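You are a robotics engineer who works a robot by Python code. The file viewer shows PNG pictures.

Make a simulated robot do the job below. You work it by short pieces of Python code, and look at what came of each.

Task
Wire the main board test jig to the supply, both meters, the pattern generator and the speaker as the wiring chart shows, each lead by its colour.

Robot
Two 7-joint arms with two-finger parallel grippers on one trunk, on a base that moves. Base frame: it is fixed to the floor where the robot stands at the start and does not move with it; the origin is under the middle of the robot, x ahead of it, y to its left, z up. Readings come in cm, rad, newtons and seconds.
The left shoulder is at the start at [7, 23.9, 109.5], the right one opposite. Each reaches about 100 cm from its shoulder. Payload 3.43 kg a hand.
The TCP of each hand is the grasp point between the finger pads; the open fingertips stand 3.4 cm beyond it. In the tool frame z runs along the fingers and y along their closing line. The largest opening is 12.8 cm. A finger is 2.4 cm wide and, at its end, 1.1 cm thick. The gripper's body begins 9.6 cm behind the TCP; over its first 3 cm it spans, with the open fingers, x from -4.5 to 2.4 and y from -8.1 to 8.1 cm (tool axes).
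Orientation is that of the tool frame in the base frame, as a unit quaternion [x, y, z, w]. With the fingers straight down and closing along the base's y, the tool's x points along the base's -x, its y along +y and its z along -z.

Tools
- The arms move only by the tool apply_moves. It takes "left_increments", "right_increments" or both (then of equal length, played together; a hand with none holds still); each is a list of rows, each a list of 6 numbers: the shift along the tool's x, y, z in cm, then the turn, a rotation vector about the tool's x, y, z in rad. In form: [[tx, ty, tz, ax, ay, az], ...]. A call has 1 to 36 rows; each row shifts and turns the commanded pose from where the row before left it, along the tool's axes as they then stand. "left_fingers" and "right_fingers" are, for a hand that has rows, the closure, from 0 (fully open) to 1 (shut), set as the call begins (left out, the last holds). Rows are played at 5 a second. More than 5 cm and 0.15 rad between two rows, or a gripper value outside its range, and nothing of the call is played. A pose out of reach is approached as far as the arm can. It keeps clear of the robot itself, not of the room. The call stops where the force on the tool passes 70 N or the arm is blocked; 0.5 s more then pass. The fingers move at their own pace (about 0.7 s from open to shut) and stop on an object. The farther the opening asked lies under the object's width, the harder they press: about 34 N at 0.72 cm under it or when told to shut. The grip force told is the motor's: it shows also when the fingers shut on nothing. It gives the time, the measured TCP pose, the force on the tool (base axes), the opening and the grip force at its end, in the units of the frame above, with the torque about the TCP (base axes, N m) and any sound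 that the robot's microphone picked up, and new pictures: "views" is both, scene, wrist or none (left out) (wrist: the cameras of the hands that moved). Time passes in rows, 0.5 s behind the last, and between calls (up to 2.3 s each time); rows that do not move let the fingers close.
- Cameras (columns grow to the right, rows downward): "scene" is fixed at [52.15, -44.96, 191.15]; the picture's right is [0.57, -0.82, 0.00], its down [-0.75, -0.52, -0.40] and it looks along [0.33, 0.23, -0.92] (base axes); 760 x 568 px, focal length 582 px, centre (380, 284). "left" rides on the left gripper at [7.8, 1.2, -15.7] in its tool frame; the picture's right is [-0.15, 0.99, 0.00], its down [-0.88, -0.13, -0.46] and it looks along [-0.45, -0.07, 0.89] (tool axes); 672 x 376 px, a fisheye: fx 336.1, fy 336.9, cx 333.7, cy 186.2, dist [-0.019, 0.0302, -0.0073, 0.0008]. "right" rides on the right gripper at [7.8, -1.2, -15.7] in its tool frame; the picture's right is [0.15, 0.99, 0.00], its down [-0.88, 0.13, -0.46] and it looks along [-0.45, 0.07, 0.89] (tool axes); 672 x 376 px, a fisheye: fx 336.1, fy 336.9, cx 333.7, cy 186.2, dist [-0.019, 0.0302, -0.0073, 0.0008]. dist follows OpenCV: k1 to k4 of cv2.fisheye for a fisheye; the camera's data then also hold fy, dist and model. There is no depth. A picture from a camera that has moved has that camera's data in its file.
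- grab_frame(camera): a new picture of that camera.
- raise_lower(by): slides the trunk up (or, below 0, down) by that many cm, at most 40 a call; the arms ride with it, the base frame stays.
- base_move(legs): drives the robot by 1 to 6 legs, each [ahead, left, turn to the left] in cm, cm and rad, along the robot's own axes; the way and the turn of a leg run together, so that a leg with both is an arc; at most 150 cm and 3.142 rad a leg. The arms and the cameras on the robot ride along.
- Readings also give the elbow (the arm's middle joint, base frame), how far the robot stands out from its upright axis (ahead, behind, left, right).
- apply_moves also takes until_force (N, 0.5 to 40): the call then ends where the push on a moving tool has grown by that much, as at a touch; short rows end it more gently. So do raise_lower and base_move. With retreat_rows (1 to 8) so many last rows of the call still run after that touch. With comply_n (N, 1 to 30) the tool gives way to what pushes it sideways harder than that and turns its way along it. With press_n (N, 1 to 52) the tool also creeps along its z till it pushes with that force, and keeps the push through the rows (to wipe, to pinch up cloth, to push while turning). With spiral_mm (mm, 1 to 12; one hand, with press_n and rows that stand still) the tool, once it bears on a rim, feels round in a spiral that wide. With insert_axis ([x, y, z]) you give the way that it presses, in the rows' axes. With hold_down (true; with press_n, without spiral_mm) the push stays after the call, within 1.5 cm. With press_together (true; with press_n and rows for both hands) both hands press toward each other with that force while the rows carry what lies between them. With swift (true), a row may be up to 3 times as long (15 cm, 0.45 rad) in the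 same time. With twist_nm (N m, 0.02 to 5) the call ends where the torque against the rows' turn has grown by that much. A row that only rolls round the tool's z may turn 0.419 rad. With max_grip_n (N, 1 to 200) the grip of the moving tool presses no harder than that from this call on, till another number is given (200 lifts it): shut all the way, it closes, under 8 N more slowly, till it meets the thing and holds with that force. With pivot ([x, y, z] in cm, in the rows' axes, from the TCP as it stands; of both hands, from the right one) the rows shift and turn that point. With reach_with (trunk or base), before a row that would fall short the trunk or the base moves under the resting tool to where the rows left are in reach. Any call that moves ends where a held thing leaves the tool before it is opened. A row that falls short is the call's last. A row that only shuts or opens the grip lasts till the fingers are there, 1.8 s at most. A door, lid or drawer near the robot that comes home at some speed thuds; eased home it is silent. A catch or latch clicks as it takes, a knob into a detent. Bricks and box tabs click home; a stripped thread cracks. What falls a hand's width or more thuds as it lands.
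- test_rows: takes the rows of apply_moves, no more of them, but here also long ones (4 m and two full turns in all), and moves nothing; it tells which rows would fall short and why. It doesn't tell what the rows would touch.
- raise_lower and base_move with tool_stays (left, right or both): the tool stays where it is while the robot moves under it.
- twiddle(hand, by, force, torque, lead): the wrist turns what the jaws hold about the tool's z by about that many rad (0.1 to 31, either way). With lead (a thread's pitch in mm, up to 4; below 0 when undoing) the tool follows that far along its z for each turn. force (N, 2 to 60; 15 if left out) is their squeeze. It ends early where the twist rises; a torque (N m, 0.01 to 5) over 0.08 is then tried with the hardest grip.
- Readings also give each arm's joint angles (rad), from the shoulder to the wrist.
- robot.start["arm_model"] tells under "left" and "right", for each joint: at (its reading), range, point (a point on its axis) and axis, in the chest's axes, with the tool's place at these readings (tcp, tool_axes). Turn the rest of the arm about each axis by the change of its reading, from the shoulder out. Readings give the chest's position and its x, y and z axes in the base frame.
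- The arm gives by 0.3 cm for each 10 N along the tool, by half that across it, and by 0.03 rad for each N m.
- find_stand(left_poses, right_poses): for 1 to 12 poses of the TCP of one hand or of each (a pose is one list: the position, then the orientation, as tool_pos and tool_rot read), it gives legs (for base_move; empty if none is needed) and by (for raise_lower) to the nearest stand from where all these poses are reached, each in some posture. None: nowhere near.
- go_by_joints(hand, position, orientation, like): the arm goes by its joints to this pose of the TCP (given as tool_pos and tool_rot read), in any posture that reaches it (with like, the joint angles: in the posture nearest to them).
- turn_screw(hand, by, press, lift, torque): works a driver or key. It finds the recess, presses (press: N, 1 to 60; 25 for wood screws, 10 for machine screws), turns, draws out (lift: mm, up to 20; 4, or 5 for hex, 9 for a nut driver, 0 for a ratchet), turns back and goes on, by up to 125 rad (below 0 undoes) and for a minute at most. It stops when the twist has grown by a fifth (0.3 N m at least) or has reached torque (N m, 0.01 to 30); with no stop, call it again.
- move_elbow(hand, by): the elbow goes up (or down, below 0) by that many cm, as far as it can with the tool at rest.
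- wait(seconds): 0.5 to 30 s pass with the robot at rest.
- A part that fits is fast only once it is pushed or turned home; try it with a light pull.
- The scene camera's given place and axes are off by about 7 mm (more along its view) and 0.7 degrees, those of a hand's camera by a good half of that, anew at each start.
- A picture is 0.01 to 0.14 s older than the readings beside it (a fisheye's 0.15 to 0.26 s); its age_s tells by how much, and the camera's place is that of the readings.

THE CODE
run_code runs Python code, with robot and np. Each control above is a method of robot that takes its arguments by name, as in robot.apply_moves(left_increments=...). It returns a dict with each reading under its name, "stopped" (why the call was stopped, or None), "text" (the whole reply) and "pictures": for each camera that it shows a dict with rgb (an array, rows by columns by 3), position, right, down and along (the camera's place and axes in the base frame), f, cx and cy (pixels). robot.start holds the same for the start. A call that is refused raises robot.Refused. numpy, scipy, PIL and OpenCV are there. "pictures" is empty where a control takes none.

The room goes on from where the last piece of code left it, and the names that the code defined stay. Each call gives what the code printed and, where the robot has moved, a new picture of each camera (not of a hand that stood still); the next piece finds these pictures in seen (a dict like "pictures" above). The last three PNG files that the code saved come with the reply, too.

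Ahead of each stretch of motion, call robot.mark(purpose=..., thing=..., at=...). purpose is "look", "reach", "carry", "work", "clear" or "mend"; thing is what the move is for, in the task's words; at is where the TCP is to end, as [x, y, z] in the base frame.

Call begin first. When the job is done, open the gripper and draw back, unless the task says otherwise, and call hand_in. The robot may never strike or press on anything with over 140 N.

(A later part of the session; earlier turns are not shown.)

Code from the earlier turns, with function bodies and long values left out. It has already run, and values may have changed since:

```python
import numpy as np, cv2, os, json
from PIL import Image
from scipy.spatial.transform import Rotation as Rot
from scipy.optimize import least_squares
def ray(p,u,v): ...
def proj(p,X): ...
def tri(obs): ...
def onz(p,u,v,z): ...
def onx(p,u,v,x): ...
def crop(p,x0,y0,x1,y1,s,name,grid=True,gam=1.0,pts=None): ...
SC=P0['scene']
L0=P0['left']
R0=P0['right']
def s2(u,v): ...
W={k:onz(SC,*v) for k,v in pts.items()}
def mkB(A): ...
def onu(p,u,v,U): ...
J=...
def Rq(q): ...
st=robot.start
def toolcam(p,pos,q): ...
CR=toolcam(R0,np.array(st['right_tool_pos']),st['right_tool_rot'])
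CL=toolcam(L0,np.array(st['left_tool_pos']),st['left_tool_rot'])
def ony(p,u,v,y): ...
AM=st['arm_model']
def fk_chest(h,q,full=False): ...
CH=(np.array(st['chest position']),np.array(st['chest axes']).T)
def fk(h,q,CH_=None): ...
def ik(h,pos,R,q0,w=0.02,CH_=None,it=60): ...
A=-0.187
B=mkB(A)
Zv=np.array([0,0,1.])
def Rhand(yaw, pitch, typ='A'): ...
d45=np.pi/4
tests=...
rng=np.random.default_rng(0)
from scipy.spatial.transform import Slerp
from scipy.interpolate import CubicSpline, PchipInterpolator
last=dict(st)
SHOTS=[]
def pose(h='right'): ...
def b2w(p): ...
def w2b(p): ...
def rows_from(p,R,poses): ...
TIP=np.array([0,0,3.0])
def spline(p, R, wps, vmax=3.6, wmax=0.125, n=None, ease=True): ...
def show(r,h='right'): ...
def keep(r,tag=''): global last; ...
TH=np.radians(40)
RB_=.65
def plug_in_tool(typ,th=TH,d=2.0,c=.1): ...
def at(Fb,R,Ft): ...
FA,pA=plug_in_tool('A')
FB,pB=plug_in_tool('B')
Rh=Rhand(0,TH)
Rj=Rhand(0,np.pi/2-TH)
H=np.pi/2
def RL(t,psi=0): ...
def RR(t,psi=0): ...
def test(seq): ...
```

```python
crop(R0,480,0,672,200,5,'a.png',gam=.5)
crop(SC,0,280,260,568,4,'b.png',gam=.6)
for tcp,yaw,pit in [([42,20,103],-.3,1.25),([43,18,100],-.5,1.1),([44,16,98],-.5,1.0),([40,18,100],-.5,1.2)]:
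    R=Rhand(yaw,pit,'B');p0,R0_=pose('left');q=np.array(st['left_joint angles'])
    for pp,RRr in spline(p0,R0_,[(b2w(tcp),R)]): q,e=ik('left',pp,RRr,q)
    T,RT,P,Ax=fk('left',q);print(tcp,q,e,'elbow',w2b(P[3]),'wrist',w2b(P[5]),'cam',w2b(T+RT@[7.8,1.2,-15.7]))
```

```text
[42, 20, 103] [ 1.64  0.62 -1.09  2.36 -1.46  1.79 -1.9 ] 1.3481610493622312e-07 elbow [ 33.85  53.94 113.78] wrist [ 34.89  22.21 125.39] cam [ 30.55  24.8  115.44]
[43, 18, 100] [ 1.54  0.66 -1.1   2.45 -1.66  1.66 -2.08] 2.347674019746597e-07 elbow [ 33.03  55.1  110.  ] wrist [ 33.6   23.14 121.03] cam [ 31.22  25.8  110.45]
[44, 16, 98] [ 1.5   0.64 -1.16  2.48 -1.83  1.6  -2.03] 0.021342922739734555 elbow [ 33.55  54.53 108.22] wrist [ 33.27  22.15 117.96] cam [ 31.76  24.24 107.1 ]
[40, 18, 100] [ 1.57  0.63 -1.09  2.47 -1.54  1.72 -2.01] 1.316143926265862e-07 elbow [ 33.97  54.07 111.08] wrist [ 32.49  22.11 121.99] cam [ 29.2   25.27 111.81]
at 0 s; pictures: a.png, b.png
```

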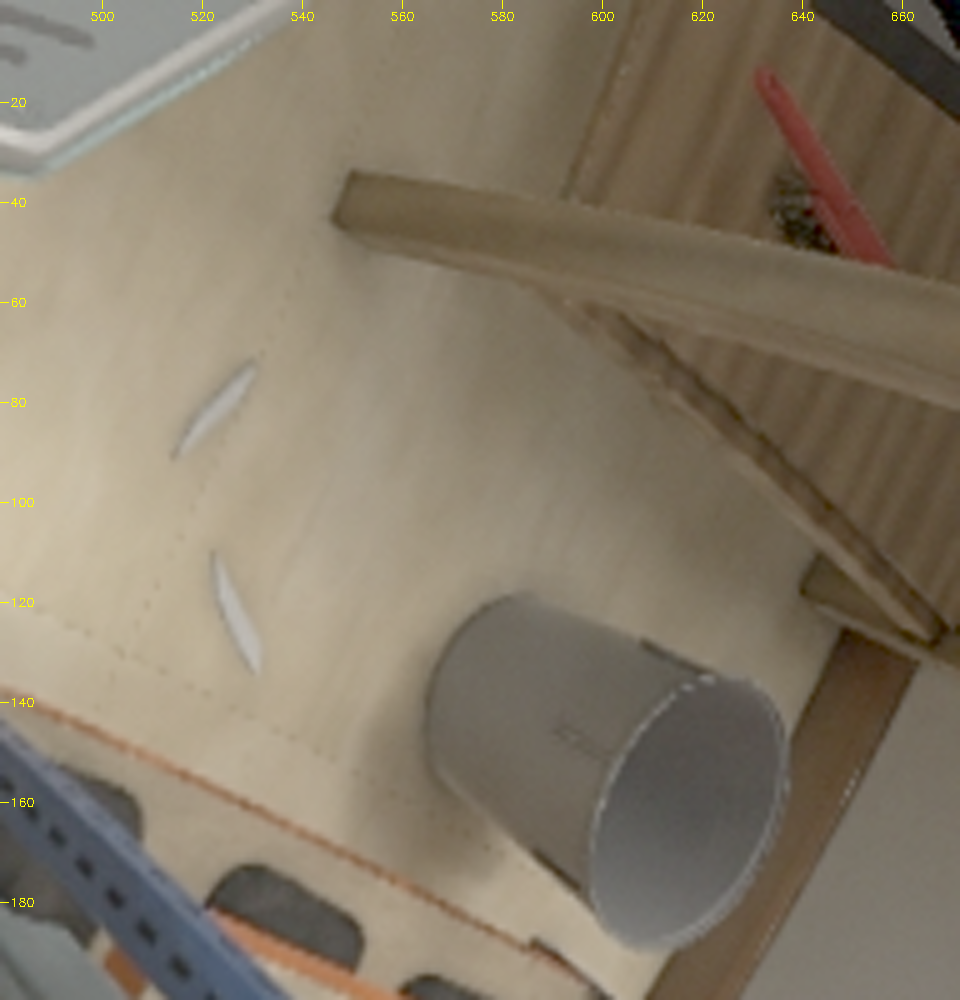

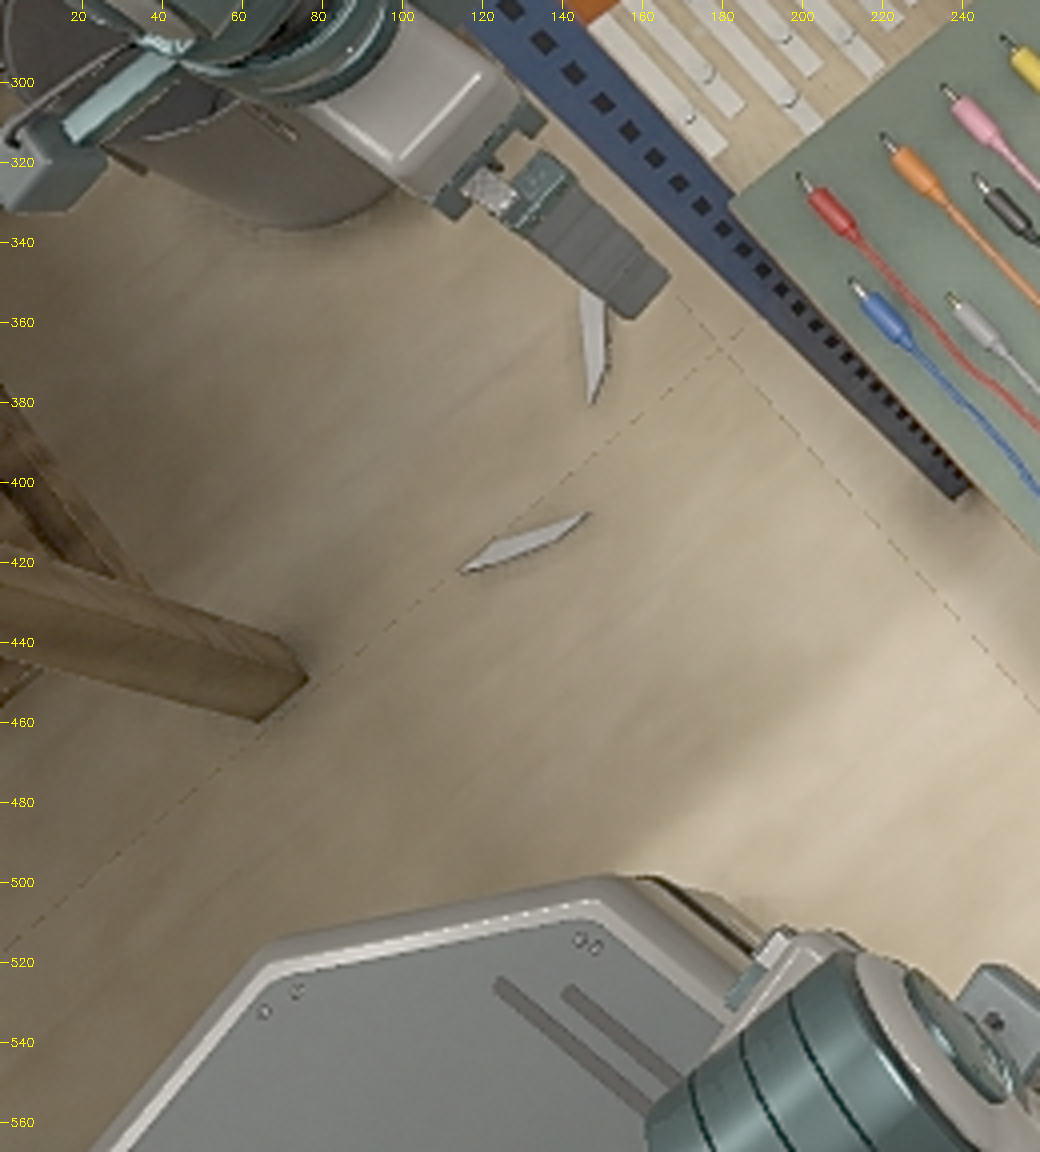

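```python
def clo(g): return float(np.clip(1-g/12.8,0,1))
def mark(purpose,thing,p): robot.mark(purpose=purpose,thing=thing,at=[round(float(x),1) for x in p])
def play(poses,gap=None,views='both',tag='',start=None,**kw):
    p,R=start or pose();rows=rows_from(p,R,poses)
    if gap is not None:kw['right_fingers']=clo(gap)
    r=robot.apply_moves(right_increments=rows,views=views,**kw);keep(r,tag);show(r)
    p2,R2=pose();print('   err',w2b(p2-poses[-1][0]),np.round(Rot.from_matrix(R2@poses[-1][1].T).as_rotvec()@B,3).tolist(),'rows',len(rows))
    return r
Rg=RR('B',.38);G=at([81,-45.1,76.2],Rg,FB)
pre=(G[0]+b2w([-1.5,3.5,5.0]),Rg)
p,R=pose();full=spline(p,R,[(b2w([63,-30,96]),Slerp([0,1],Rot.from_matrix([R,Rg]))(.55).as_matrix()),pre])
print(len(full))
W1=(b2w([63,-30,96]),Slerp([0,1],Rot.from_matrix([R,Rg]))(.55).as_matrix())
ps=spline(p,R,[W1]);pl,Rl=pose('left');lp=spline(pl,Rl,[(b2w([44,18,101]),Rhand(-.45,1.1,'B'))],n=len(ps));print(len(ps),len(lp))
mark('reach','white lead, right plug',G[0])
r=play(ps,tag='w1',left_increments=rows_from(pl,Rl,lp));show(r,'left')
print(r['text'])
```

```text
15
9 9
  shot 3 scene w1
  shot 4 right w1
  shot 5 left w1
t=3.1 stop=None right tcpB=[ 62.86 -29.78  96.16] zB=[ 0.32 -0.37 -0.87] F=[-0.47  0.32 -0.8 ] gap=12.81 grip=0.0 q=[ 1.85  1.03 -1.7   2.11 -1.84  1.84 -1.42] elbB=[ 41.48 -52.2  115.63]
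   left joints allow a turn about the tool's z of: [0.873, -5.061] | right joints allow a turn about the tool's z of: [4.363, -1.571]
   err [-0.14  0.22  0.16] [-0.002, -0.003, 0.004] rows 9
t=3.1 stop=None left tcpB=[ 43.8   17.92 101.14] zB=[ 0.41 -0.2  -0.89] F=[-0.06  0.29 -0.7 ] gap=12.81 grip=0.0 q=[ 1.69  0.68 -1.23  2.42 -1.62  1.57 -2.02] elbB=[ 32.19  55.39 114.69]
   left joints allow a turn about the tool's z of: [0.873, -5.061] | right joints allow a turn about the tool's z of: [4.363, -1.571]
time_s: 3.1
left_tool_pos: [46.37, 9.46, 101.14]
left_tool_rot: [0.304, 0.924, -0.072, 0.222]
left_force: [0.0, 0.3, -0.7]
left_torque: [-0.02, 0.01, 0.02]
left_finger_gap: 12.81
left_gripper_force: 0.0
left_joint angles: [1.689, 0.681, -1.229, 2.424, -1.621, 1.569, -2.025]
left_elbow: [41.93, 48.44, 114.69]
right_tool_pos: [56.23, -40.95, 96.16]
right_tool_rot: [0.34, 0.906, -0.159, 0.195]
right_force: [-0.4, 0.4, -0.8]
right_torque: [0.03, 0.01, 0.01]
right_finger_gap: 12.81
right_gripper_force: 0.0
right_joint angles: [1.847, 1.028, -1.7, 2.107, -1.845, 1.843, -1.417]
right_elbow: [31.05, -59.0, 115.63]
left joints allow a turn about the tool's z of: [0.873, -5.061]
right joints allow a turn about the tool's z of: [4.363, -1.571]
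trunk travel left (down, up): [-57.5, 36.5]
robot x, y, heading: [-0.09, 0.58, 0.001]
stands out: [62.9, 29.9, 56.3, 66.4]
chest position: [0.33, -0.05, 109.25]
chest axes: [[1.0, 0.0, -0.0036], [0.0, 1.0, 0.0006], [0.0036, -0.0006, 1.0]]
at 3 s; pictures: scene, right, left
```

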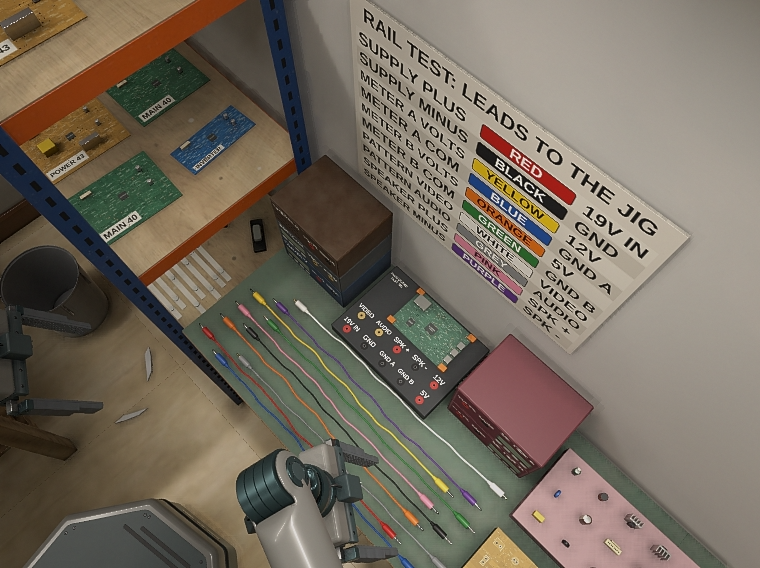

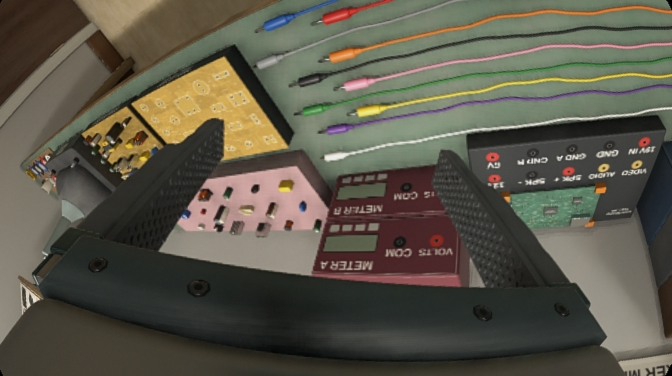

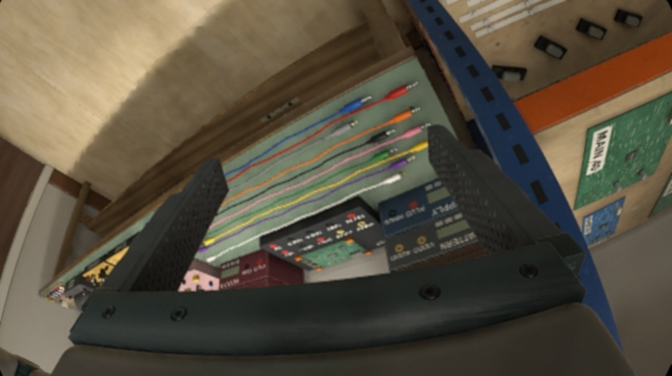

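```python
a=crop(SHOTS[4],300,100,672,290,4,None,grid=False,gam=.7);Image.fromarray(a[::-1,::-1]).save('a.png')
a=crop(SHOTS[5],350,170,500,280,7,None,grid=False,gam=.6);Image.fromarray(a[::-1,::-1]).save('b.png')
def rectu(p,U,v0,v1,z0,z1,s):
    vs=np.arange(v0,v1,-1/s);zs=np.arange(z0,z1,-1/s);V,Z=np.meshgrid(vs,zs)
    X=np.stack([np.full_like(V,U),V,Z],-1)@B.T;return remap(p,X)
def projN(p,X):
    d=X-p['position'];x=d@p['right'];y=d@p['down'];z=d@p['along']
    if p.get('model')=='fisheye':
        r=np.maximum(np.hypot(x,y),1e-9);t=np.arctan2(r,z);k=p['dist'];td=t*(1+k[0]*t**2+k[1]*t**4+k[2]*t**6+k[3]*t**8)
        return np.stack([p['cx']+p['f']*td*x/r,p['cy']+p['fy']*td*y/r],-1)
    return np.stack([p['cx']+p['f']*x/z,p['cy']+p['f']*y/z],-1)
def remap(p,X):
    uv=projN(p,X).astype(np.float32);return cv2.remap(p['rgb'],uv[...,0],uv[...,1],cv2.INTER_CUBIC)
Image.fromarray(rectu(SHOTS[3],100.3,12,-48,135,88,18)).save('c.png')
```

```text
at 3 s; pictures: a.png, b.png, c.png
```

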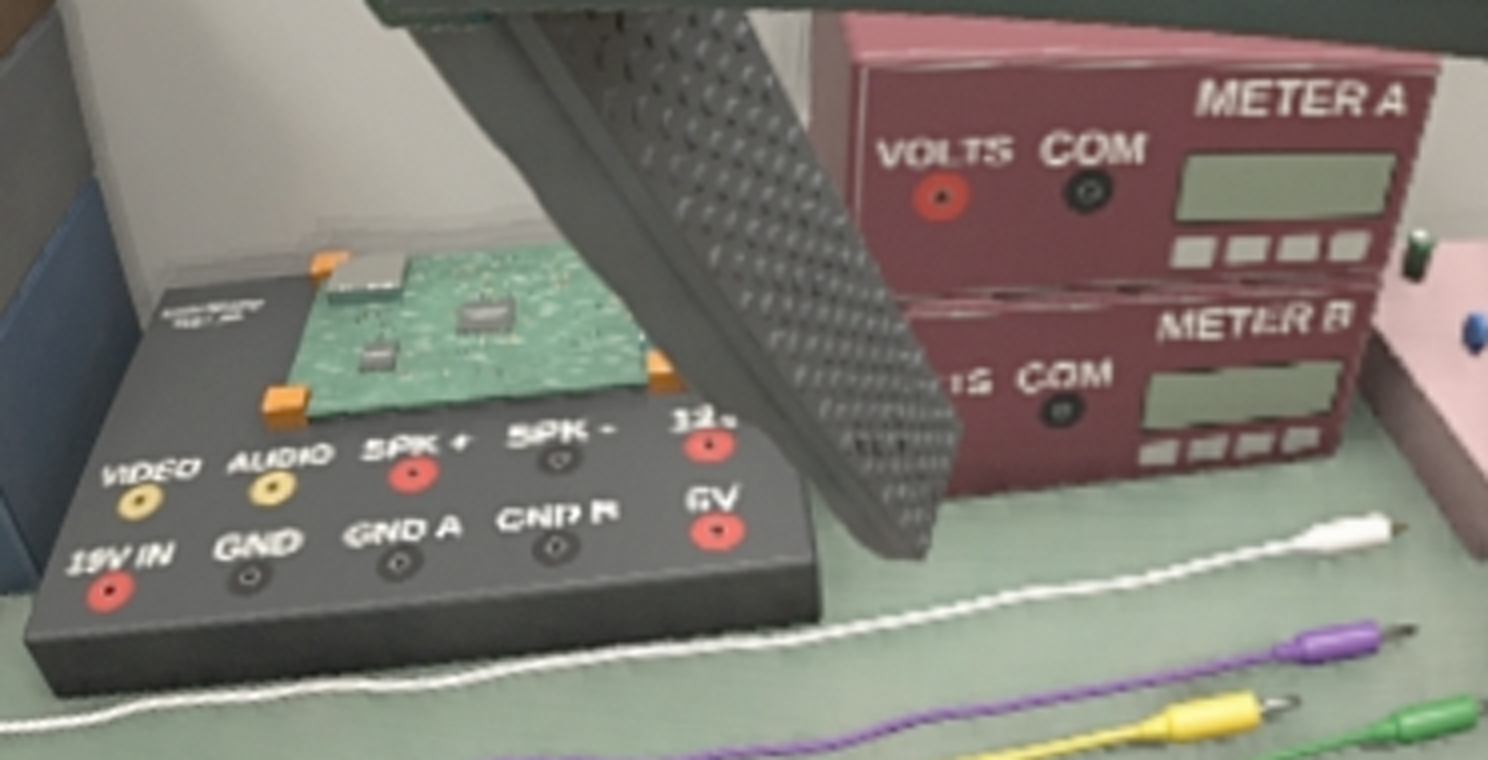

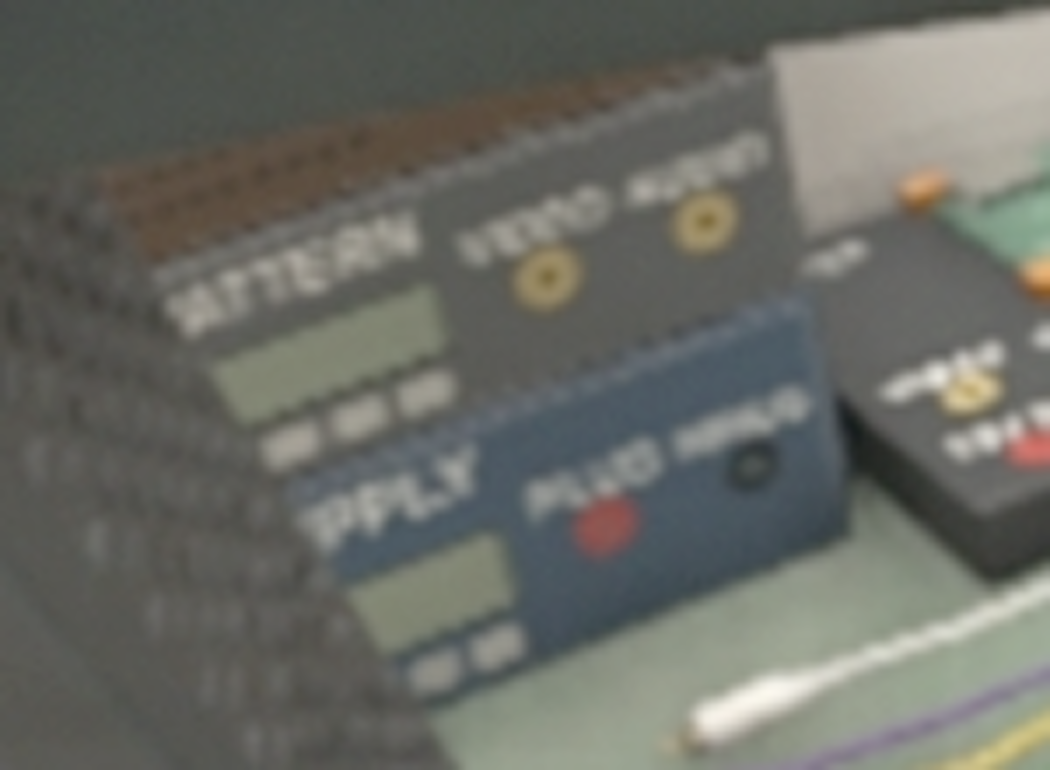

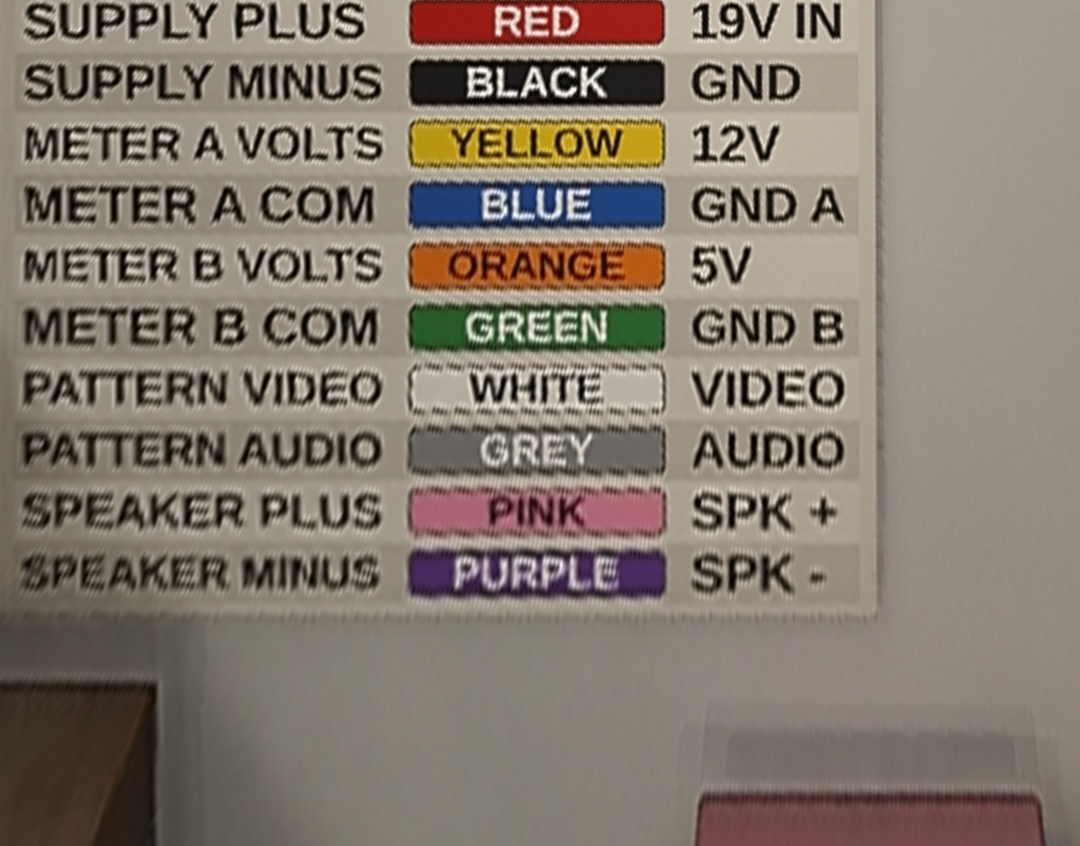

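```python
r=robot.grab_frame(camera='right');print(r['text']);keep(r,'w1b');r=robot.grab_frame(camera='left');keep(r,'w1b')
print(SHOTS[4]['position'],SHOTS[6]['position'])
SK={}
for k in J: SK[k]=(w2b(onz(SC,*s2(*J[k]),78.4)),2)
uL=w2b(W['LstackFRb'])[0]
for n,q in [('sp+',(311,246)),('sp-',(327.5,261)),('pV',(315,263)),('pA',(330.5,277.5)),('su+',(318.3,278.5)),('su-',(333,292))]:SK[n]=(onu(SC,*q,uL),0)
for n,q in [('BV',(100.5,263)),('BC',(84.3,260.5)),('AV',(79.7,290.7)),('AC',(63.5,287))]:SK[n]=(onu(L0,*q,uL),0)
from scipy import ndimage as ndi
def patch(p,Xb,ax,half=1.8,s=25):
    t=np.arange(-half,half+1e-6,1/s);a,b=np.meshgrid(t,t)
    e1=np.array([0,-1,0.]);e2=np.array([-1,0,0.]) if ax==2 else np.array([0,0,-1.])
    X=(Xb+a[...,None]*e1+b[...,None]*e2)@B.T
    return remap(p,X),e1,e2
def fit_socket(p,Xb,ax,srch=.7,rad=(.66,.72,.78,.84,.9)):
    s=25;half=srch+1.2;im,e1,e2=patch(p,Xb,ax,half,s);n=im.shape[0]
    lab=cv2.cvtColor(im,cv2.COLOR_RGB2LAB).astype(float);lab[...,1:]*=2.
    g=ndi.gaussian_filter(lab,(1.5,1.5,0));th=np.linspace(0,2*np.pi,48,endpoint=False)
    def sc(c,r):
        out=[]
        for rr in(r-.09,r+.09):
            xy=[(half+c[1]+rr*np.sin(th))*s,(half+c[0]+rr*np.cos(th))*s]
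            out.append(np.stack([ndi.map_coordinates(g[...,k],xy,order=1) for k in range(3)],1))
        d=out[0]-out[1];m=np.median(d,0);m/=np.linalg.norm(m)+1e-9;v=d@m
        return np.mean(np.minimum(v,np.percentile(v,70)))-.3*np.std(np.minimum(v,np.percentile(v,70)))
    gr=np.arange(-srch,srch+.01,.1);best=max(((sc((x,y),.78),x,y) for x in gr for y in gr))
    from scipy.optimize import minimize
    o=minimize(lambda z:-sc(z[:2],np.clip(z[2],.65,.92)),[best[1],best[2],.78],method='Nelder-Mead',options=dict(initial_simplex=np.array([best[1],best[2],.78])+np.vstack([np.zeros(3),np.eye(3)*.05]),xatol=.003,fatol=.01))
    c=o.x;X=Xb+c[0]*e1+c[1]*e2
    im=im.copy();cv2.circle(im,(int(round((half+c[0])*s*16)),int(round((half+c[1])*s*16))),int(np.clip(c[2],.65,.92)*s*16),(0,255,255),1,cv2.LINE_AA,4)
    cv2.circle(im,(int(round((half+c[0])*s*16)),int(round((half+c[1])*s*16))),12,(0,255,255),-1,cv2.LINE_AA,4)
    return proj(p,b2w(X)),X,c[2],-o.fun,im
def sheet(ims,name,cols=10):
    h,w=ims[0].shape[:2];rows=(len(ims)+cols-1)//cols;a=np.zeros((rows*h,min(cols,len(ims))*w,3),np.uint8)
    for i,im in enumerate(ims):a[i//cols*h:i//cols*h+h,i%cols*w:i%cols*w+w]=im
    Image.fromarray(a).save(name)
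OBS={}
def cam(i): return SHOTS[i]
def detect(i,names,srch=.7,store=True):
    ims=[]
    for k in names:
        uv,X,rad,q,im=fit_socket(cam(i),*SK[k],srch=srch)
        if store:OBS[(i,k)]=uv
        im=cv2.resize((255*(im/255.)**.7).astype(np.uint8),(140,140));cv2.putText(im,f'{i} {k} {rad:.2f}',(2,12),0,.42,(255,255,0),1);ims.append(im)
        print(i,k,uv,X-SK[k][0],round(rad,2),round(q,1))
    return ims
ims=detect(0,list(J),.4)+detect(6,list(J)+['AV','AC','BC'],1.1)+detect(7,['pV','pA','su+','su-'],1.2)+detect(2,['19V','VIDEO','AUDIO','AV','AC','BV','BC'],.9)
sheet(ims,'a.png')
```

```text
taken
  shot 6 right w1b
  shot 7 left w1b
[ 46.12 -30.79 106.44] [ 46.12 -30.79 106.44]
0 19V [346.4  328.28] [ 0.01 -0.03  0.  ] 0.82 45.1
0 GND [363.82 345.4 ] [-0.02 -0.04  0.  ] 0.79 13.4
0 GNDA [381.79 362.93] [0.05 0.03 0.  ] 0.8 13.3
0 GNDB [400.34 381.05] [ 0.11 -0.06  0.  ] 0.81 12.9
0 5V [418.91 399.62] [-0.03  0.06  0.  ] 0.81 47.8
0 VIDEO [361.07 315.04] [0.   0.05 0.  ] 0.79 82.4
0 AUDIO [378.44 331.93] [-0.08  0.01  0.  ] 0.8 84.9
0 SPK+ [396.39 349.09] [-0.03  0.07  0.  ] 0.79 47.5
0 SPK- [414.63 366.74] [-0.02  0.01  0.  ] 0.79 14.9
0 12V [433.43 384.93] [-0.08  0.01  0.  ] 0.78 46.4
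6 19V [643.95 141.61] [-0.96  0.06  0.  ] 0.78 49.3
6 GND [613.43 152.81] [0.45 1.11 0.  ] 0.62 41.8
6 GNDA [571.51 148.67] [-0.97  0.42  0.  ] 0.78 17.8
6 GNDB [523.17 160.2 ] [ 0.21 -0.66  0.  ] 0.79 24.6
6 5V [492.11 156.57] [-1.1   0.72  0.  ] 0.77 54.8
6 VIDEO [636.48 164.08] [-1.11  0.13  0.  ] 0.78 67.3
6 AUDIO [603.27 167.38] [-1.19  0.23  0.  ] 0.77 73.1
6 SPK+ [568.18 170.86] [-1.19  0.43  0.  ] 0.78 49.3
6 SPK- [533.27 181.59] [0.29 0.77 0.  ] 0.66 30.1
6 12V [494.02 177.9 ] [-1.28  0.64  0.  ] 0.77 44.5
6 AV [436.11 240.25] [ 0.   -0.39 -1.31] 0.82 32.1
6 AC [396.6  252.48] [ 0.   -0.78  0.12] 0.74 27.3
6 BC [404.09 195.58] [ 0.   -0.66 -0.23] 0.74 25.3
7 pV [421.2  239.58] [ 0.   -0.05 -0.09] 0.78 20.9
7 pA [398.5  247.52] [ 0.   -0.06 -0.26] 0.8 21.8
7 su+ [412.89 204.22] [ 0.   -0.29  0.04] 0.81 17.1
7 su- [398.89 217.21] [0.   1.03 1.19] 0.64 14.6
2 19V [223.51 261.84] [0.47 0.3  0.  ] 0.82 32.1
2 VIDEO [227.08 279.32] [0.44 0.43 0.  ] 0.84 41.9
2 AUDIO [200.9  276.68] [0.39 0.41 0.  ] 0.81 38.1
2 AV [ 79.88 290.51] [ 0.    0.02 -0.05] 0.82 11.6
2 AC [ 63.11 287.27] [ 0.   -0.03  0.1 ] 0.82 11.4
2 BV [100.16 262.85] [ 0.   -0.1  -0.01] 0.89 9.3
2 BC [ 84.15 261.02] [0.   0.08 0.17] 0.83 10.1
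at 3 s; pictures: a.png
```

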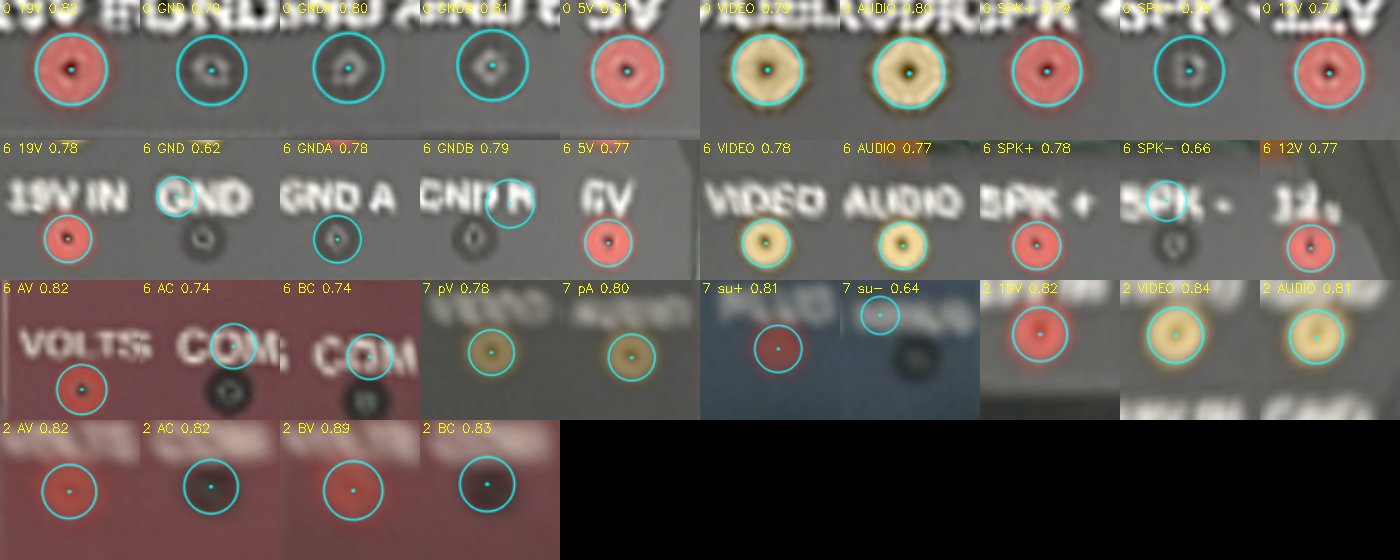

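```python
for k in [(6,'GND'),(6,'GNDB'),(6,'SPK-'),(6,'AC'),(6,'BC'),(7,'su-')]:OBS.pop(k)
for i in(1,4,6,2,5,7):
    s=SHOTS[i];print(i,np.round(s['tR'].T@(s['position']-s['tp']),2),np.round(s['tR'].T@s['along'],4).tolist(),np.round(s['tR'].T@s['right'],4).tolist())
MNT={c:np.zeros(6) for c in('scene','right','left')};SHOTC={};PT={};SIG={}
def corr(s,m,n=None):
    Rc=np.column_stack([s['right'],s['down'],s['along']]);t=np.array(s['position'],float)
    if n is not None: m=m+n
    R2=Rc@Rot.from_rotvec(m[3:]).as_matrix();d=dict(s);d['position']=t+Rc@m[:3];d['right'],d['down'],d['along']=R2.T
    return d
def cam(i,shot=True):
    s=SHOTS[i];return corr(s,MNT[s['cam']],SHOTC.get(i) if shot and s['cam']!='scene' else None)
JG={'19V':(0,0),'GND':(0,1),'GNDA':(0,2),'GNDB':(0,3),'5V':(0,4),'VIDEO':(1,0),'AUDIO':(1,1),'SPK+':(1,2),'SPK-':(1,3),'12V':(1,4)}
LG={'su+':(0,0),'su-':(0,1),'pV':(1,0),'pA':(1,1),'sp+':(2,0),'sp-':(2,1)};RG={'BV':(0,0),'BC':(0,1),'AV':(1,0),'AC':(1,1)}
GP=np.array([82.3,-2.,78.4,4.15,5.15,0., 85.9,10.2,78.5,7.5,4.5, -29.2,79.5,8.3,4.5,0.])
def grid(g):
    o={};c,s=np.cos(g[5]),np.sin(g[5]);eu=np.array([c,s,0]);ev=np.array([-s,c,0]);O=np.array([g[0],g[1],0])
    for k,(a,b) in JG.items():o[k]=O+eu*a*g[3]-ev*b*g[4]+Zv*g[2]
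    for k,(a,b) in LG.items():o[k]=O+eu*(g[6]-g[0])+ev*(g[7]-g[1]-b*g[10])+Zv*(g[8]+a*g[9])
    for k,(a,b) in RG.items():o[k]=O+eu*(g[6]+g[15]-g[0])+ev*(g[11]-g[1]-b*g[14])+Zv*(g[12]+a*g[13])
    return o
EXTRA=[]
def BA(verbose=True,st_=.08,sr_=.002):
    global GP
    shots=sorted({i for i,k in OBS if SHOTS[i]['cam']!='scene'});names=sorted({k for i,k in OBS if k not in SK})
    for k in names:
        if k not in PT: PT[k]=w2b(tri([(cam(i),*uv) for (i,kk),uv in OBS.items() if kk==k])[0])
    x0=np.r_[GP,MNT['scene'],MNT['right'],MNT['left'],*[SHOTC.get(i,np.zeros(6)) for i in shots],*[PT[k] for k in names]]
    by={}
    for (i,k),uv in OBS.items():by.setdefault(i,[]).append((k,uv))
    def unpack(x):
        g=x[:16];M={'scene':x[16:22],'right':x[22:28],'left':x[28:34]};S={i:x[34+6*j:40+6*j] for j,i in enumerate(shots)}
        o=34+6*len(shots);P={k:x[o+3*j:o+3*j+3] for j,k in enumerate(names)};return g,M,S,P
    def res(x,det=False):
        g,M,S,P=unpack(x);X={**grid(g),**P};out=[];D={}
        for i,l in by.items():
            c=corr(SHOTS[i],M[SHOTS[i]['cam']],S.get(i));e=projN(c,np.array([X[k] for k,_ in l])@B.T)-np.array([uv for _,uv in l])
            if det:D[i]={k:np.round(ee,1).tolist() for (k,_),ee in zip(l,e)}
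            out.append((e/np.array([SIG.get((i,k),.35 if k in SK else .7) for k,_ in l])[:,None]).ravel())
        if det:return D
        out+=[M['scene']/[.6,.6,1.,.009,.009,.009],M['right']/[.3,.3,.4,.005,.005,.005],M['left']/[.3,.3,.4,.005,.005,.005]]
        out+=[S[i]/[st_,st_,st_,sr_,sr_,sr_] for i in shots];out.append([g[15]/.1,(g[10]-g[14])/.05,(g[9]-7.5)/.5])
        for f in EXTRA:out.append(np.atleast_1d(f(g,M,S,P)))
        return np.concatenate(out)
    o=least_squares(res,x0,loss='soft_l1',f_scale=2.,x_scale='jac');g,M,S,P=unpack(o.x);GP=g.copy();MNT.update(M);SHOTC.update(S);PT.update(P)
    for k,v in grid(g).items():SK[k]=(v,SK[k][1])
    sd=np.sqrt(np.diag(np.linalg.pinv(o.jac.T@o.jac)))
    if verbose:
        with np.printoptions(precision=3):
            print('cost',o.cost,len(o.fun));print('GP',g,'\n sd',sd[:16]);print('MNT',M,'\n sd right',sd[22:28])
            for i,d in res(o.x,True).items():
                e=np.array(list(d.values()));print(i,'rms',round(float(np.sqrt((e**2).mean())),2),S.get(i),{k:v for k,v in d.items() if np.hypot(*v)>1.})
BA()
ims=detect(6,['GND','GNDB','SPK-','AC','BC'],.3)+detect(7,['su-','19V','VIDEO','AUDIO','SPK+','5V'],.4)+detect(0,['sp+','pV','pA','su+','AV','BV'],.3,store=False)
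sheet(ims,'a.png')
crop(SHOTS[6],240,0,420,180,7,'b.png')
crop(SHOTS[2],265,120,375,260,9,'c.png')
```

```text
1 [  7.67  -1.06 -15.74] [-0.4537, 0.0662, 0.8887] [0.1453, 0.9894, 0.0005]
4 [  7.89  -1.16 -15.73] [-0.4517, 0.0658, 0.8897] [0.1448, 0.9895, 0.0003]
6 [  7.89  -1.16 -15.73] [-0.4517, 0.0658, 0.8897] [0.1448, 0.9895, 0.0003]
2 [  7.84   1.2  -15.89] [-0.4514, -0.0668, 0.8899] [-0.1462, 0.9893, 0.0001]
5 [  7.66   1.18 -15.73] [-0.4498, -0.069, 0.8905] [-0.147, 0.9891, 0.0025]
7 [  7.66   1.18 -15.73] [-0.4498, -0.069, 0.8905] [-0.147, 0.9891, 0.0025]
cost 6.223839018725378 95
GP [ 82.639  -1.256  77.828   4.125   5.144  -0.005  86.202  10.738  77.615   7.748   4.597 -29.28   78.568   8.353   4.594   0.002] 
 sd [0.474 0.297 0.537 0.054 0.052 0.005 0.627 0.428 0.493 0.125 0.08  0.377 0.576 0.137 0.083 0.1  ]
MNT {'scene': array([-0.079, -0.048,  0.56 ,  0.002, -0.   ,  0.002]), 'right': array([-0.069,  0.26 ,  0.197, -0.004,  0.   ,  0.001]), 'left': array([ 0.119, -0.246,  0.012,  0.002,  0.003,  0.004])} 
 sd right [0.262 0.287 0.362 0.005 0.004 0.004]
0 rms 0.07 None {}
6 rms 0.08 [-0.005  0.017  0.008 -0.001  0.     0.   ] {}
7 rms 0.06 [ 0.001  0.001  0.001 -0.     0.     0.   ] {}
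2 rms 0.25 [ 0.007 -0.017 -0.001  0.     0.     0.001] {}
6 GND [608.98 145.21] [0.05 0.04 0.  ] 0.81 14.2
6 GNDB [532.4  152.53] [0.01 0.03 0.  ] 0.8 17.5
6 SPK- [531.47 175.12] [ 0.15 -0.01  0.  ] 0.85 14.3
6 AC [399.33 241.68] [ 0.   -0.03  0.  ] 0.8 23.6
6 BC [405.77 186.91] [ 0.   -0.11 -0.16] 0.8 19.8
7 su- [391.96 213.1 ] [ 0.   -0.03  0.13] 0.87 8.9
7 19V [352.54 219.73] [0.45 0.06 0.  ] 0.75 9.1
7 VIDEO [363.51 226.14] [0.09 0.51 0.  ] 0.82 13.7
7 AUDIO [338.51 236.18] [ 0.38 -0.67  0.  ] 0.78 20.8
7 SPK+ [319.98 239.29] [-1.04  0.61  0.  ] 0.45 19.3
7 5V [275.98 248.39] [0.38 0.56 0.  ] 0.48 13.6
0 sp+ [311.46 245.66] [ 0.    0.28 -0.29] 0.79 5.4
0 pV [314.32 262.6 ] [ 0.    0.72 -0.54] 0.82 11.5
0 pA [329.88 277.6 ] [ 0.    0.68 -0.59] 0.85 16.2
0 su+ [319.06 278.68] [ 0.    0.36 -0.15] 0.81 4.4
0 AV [466.13 404.77] [ 0.   -0.1  -0.29] 0.77 6.6
0 BV [460.69 413.57] [ 0.   -0.12  0.17] 0.85 12.0
at 3 s; pictures: a.png, b.png, c.png
```

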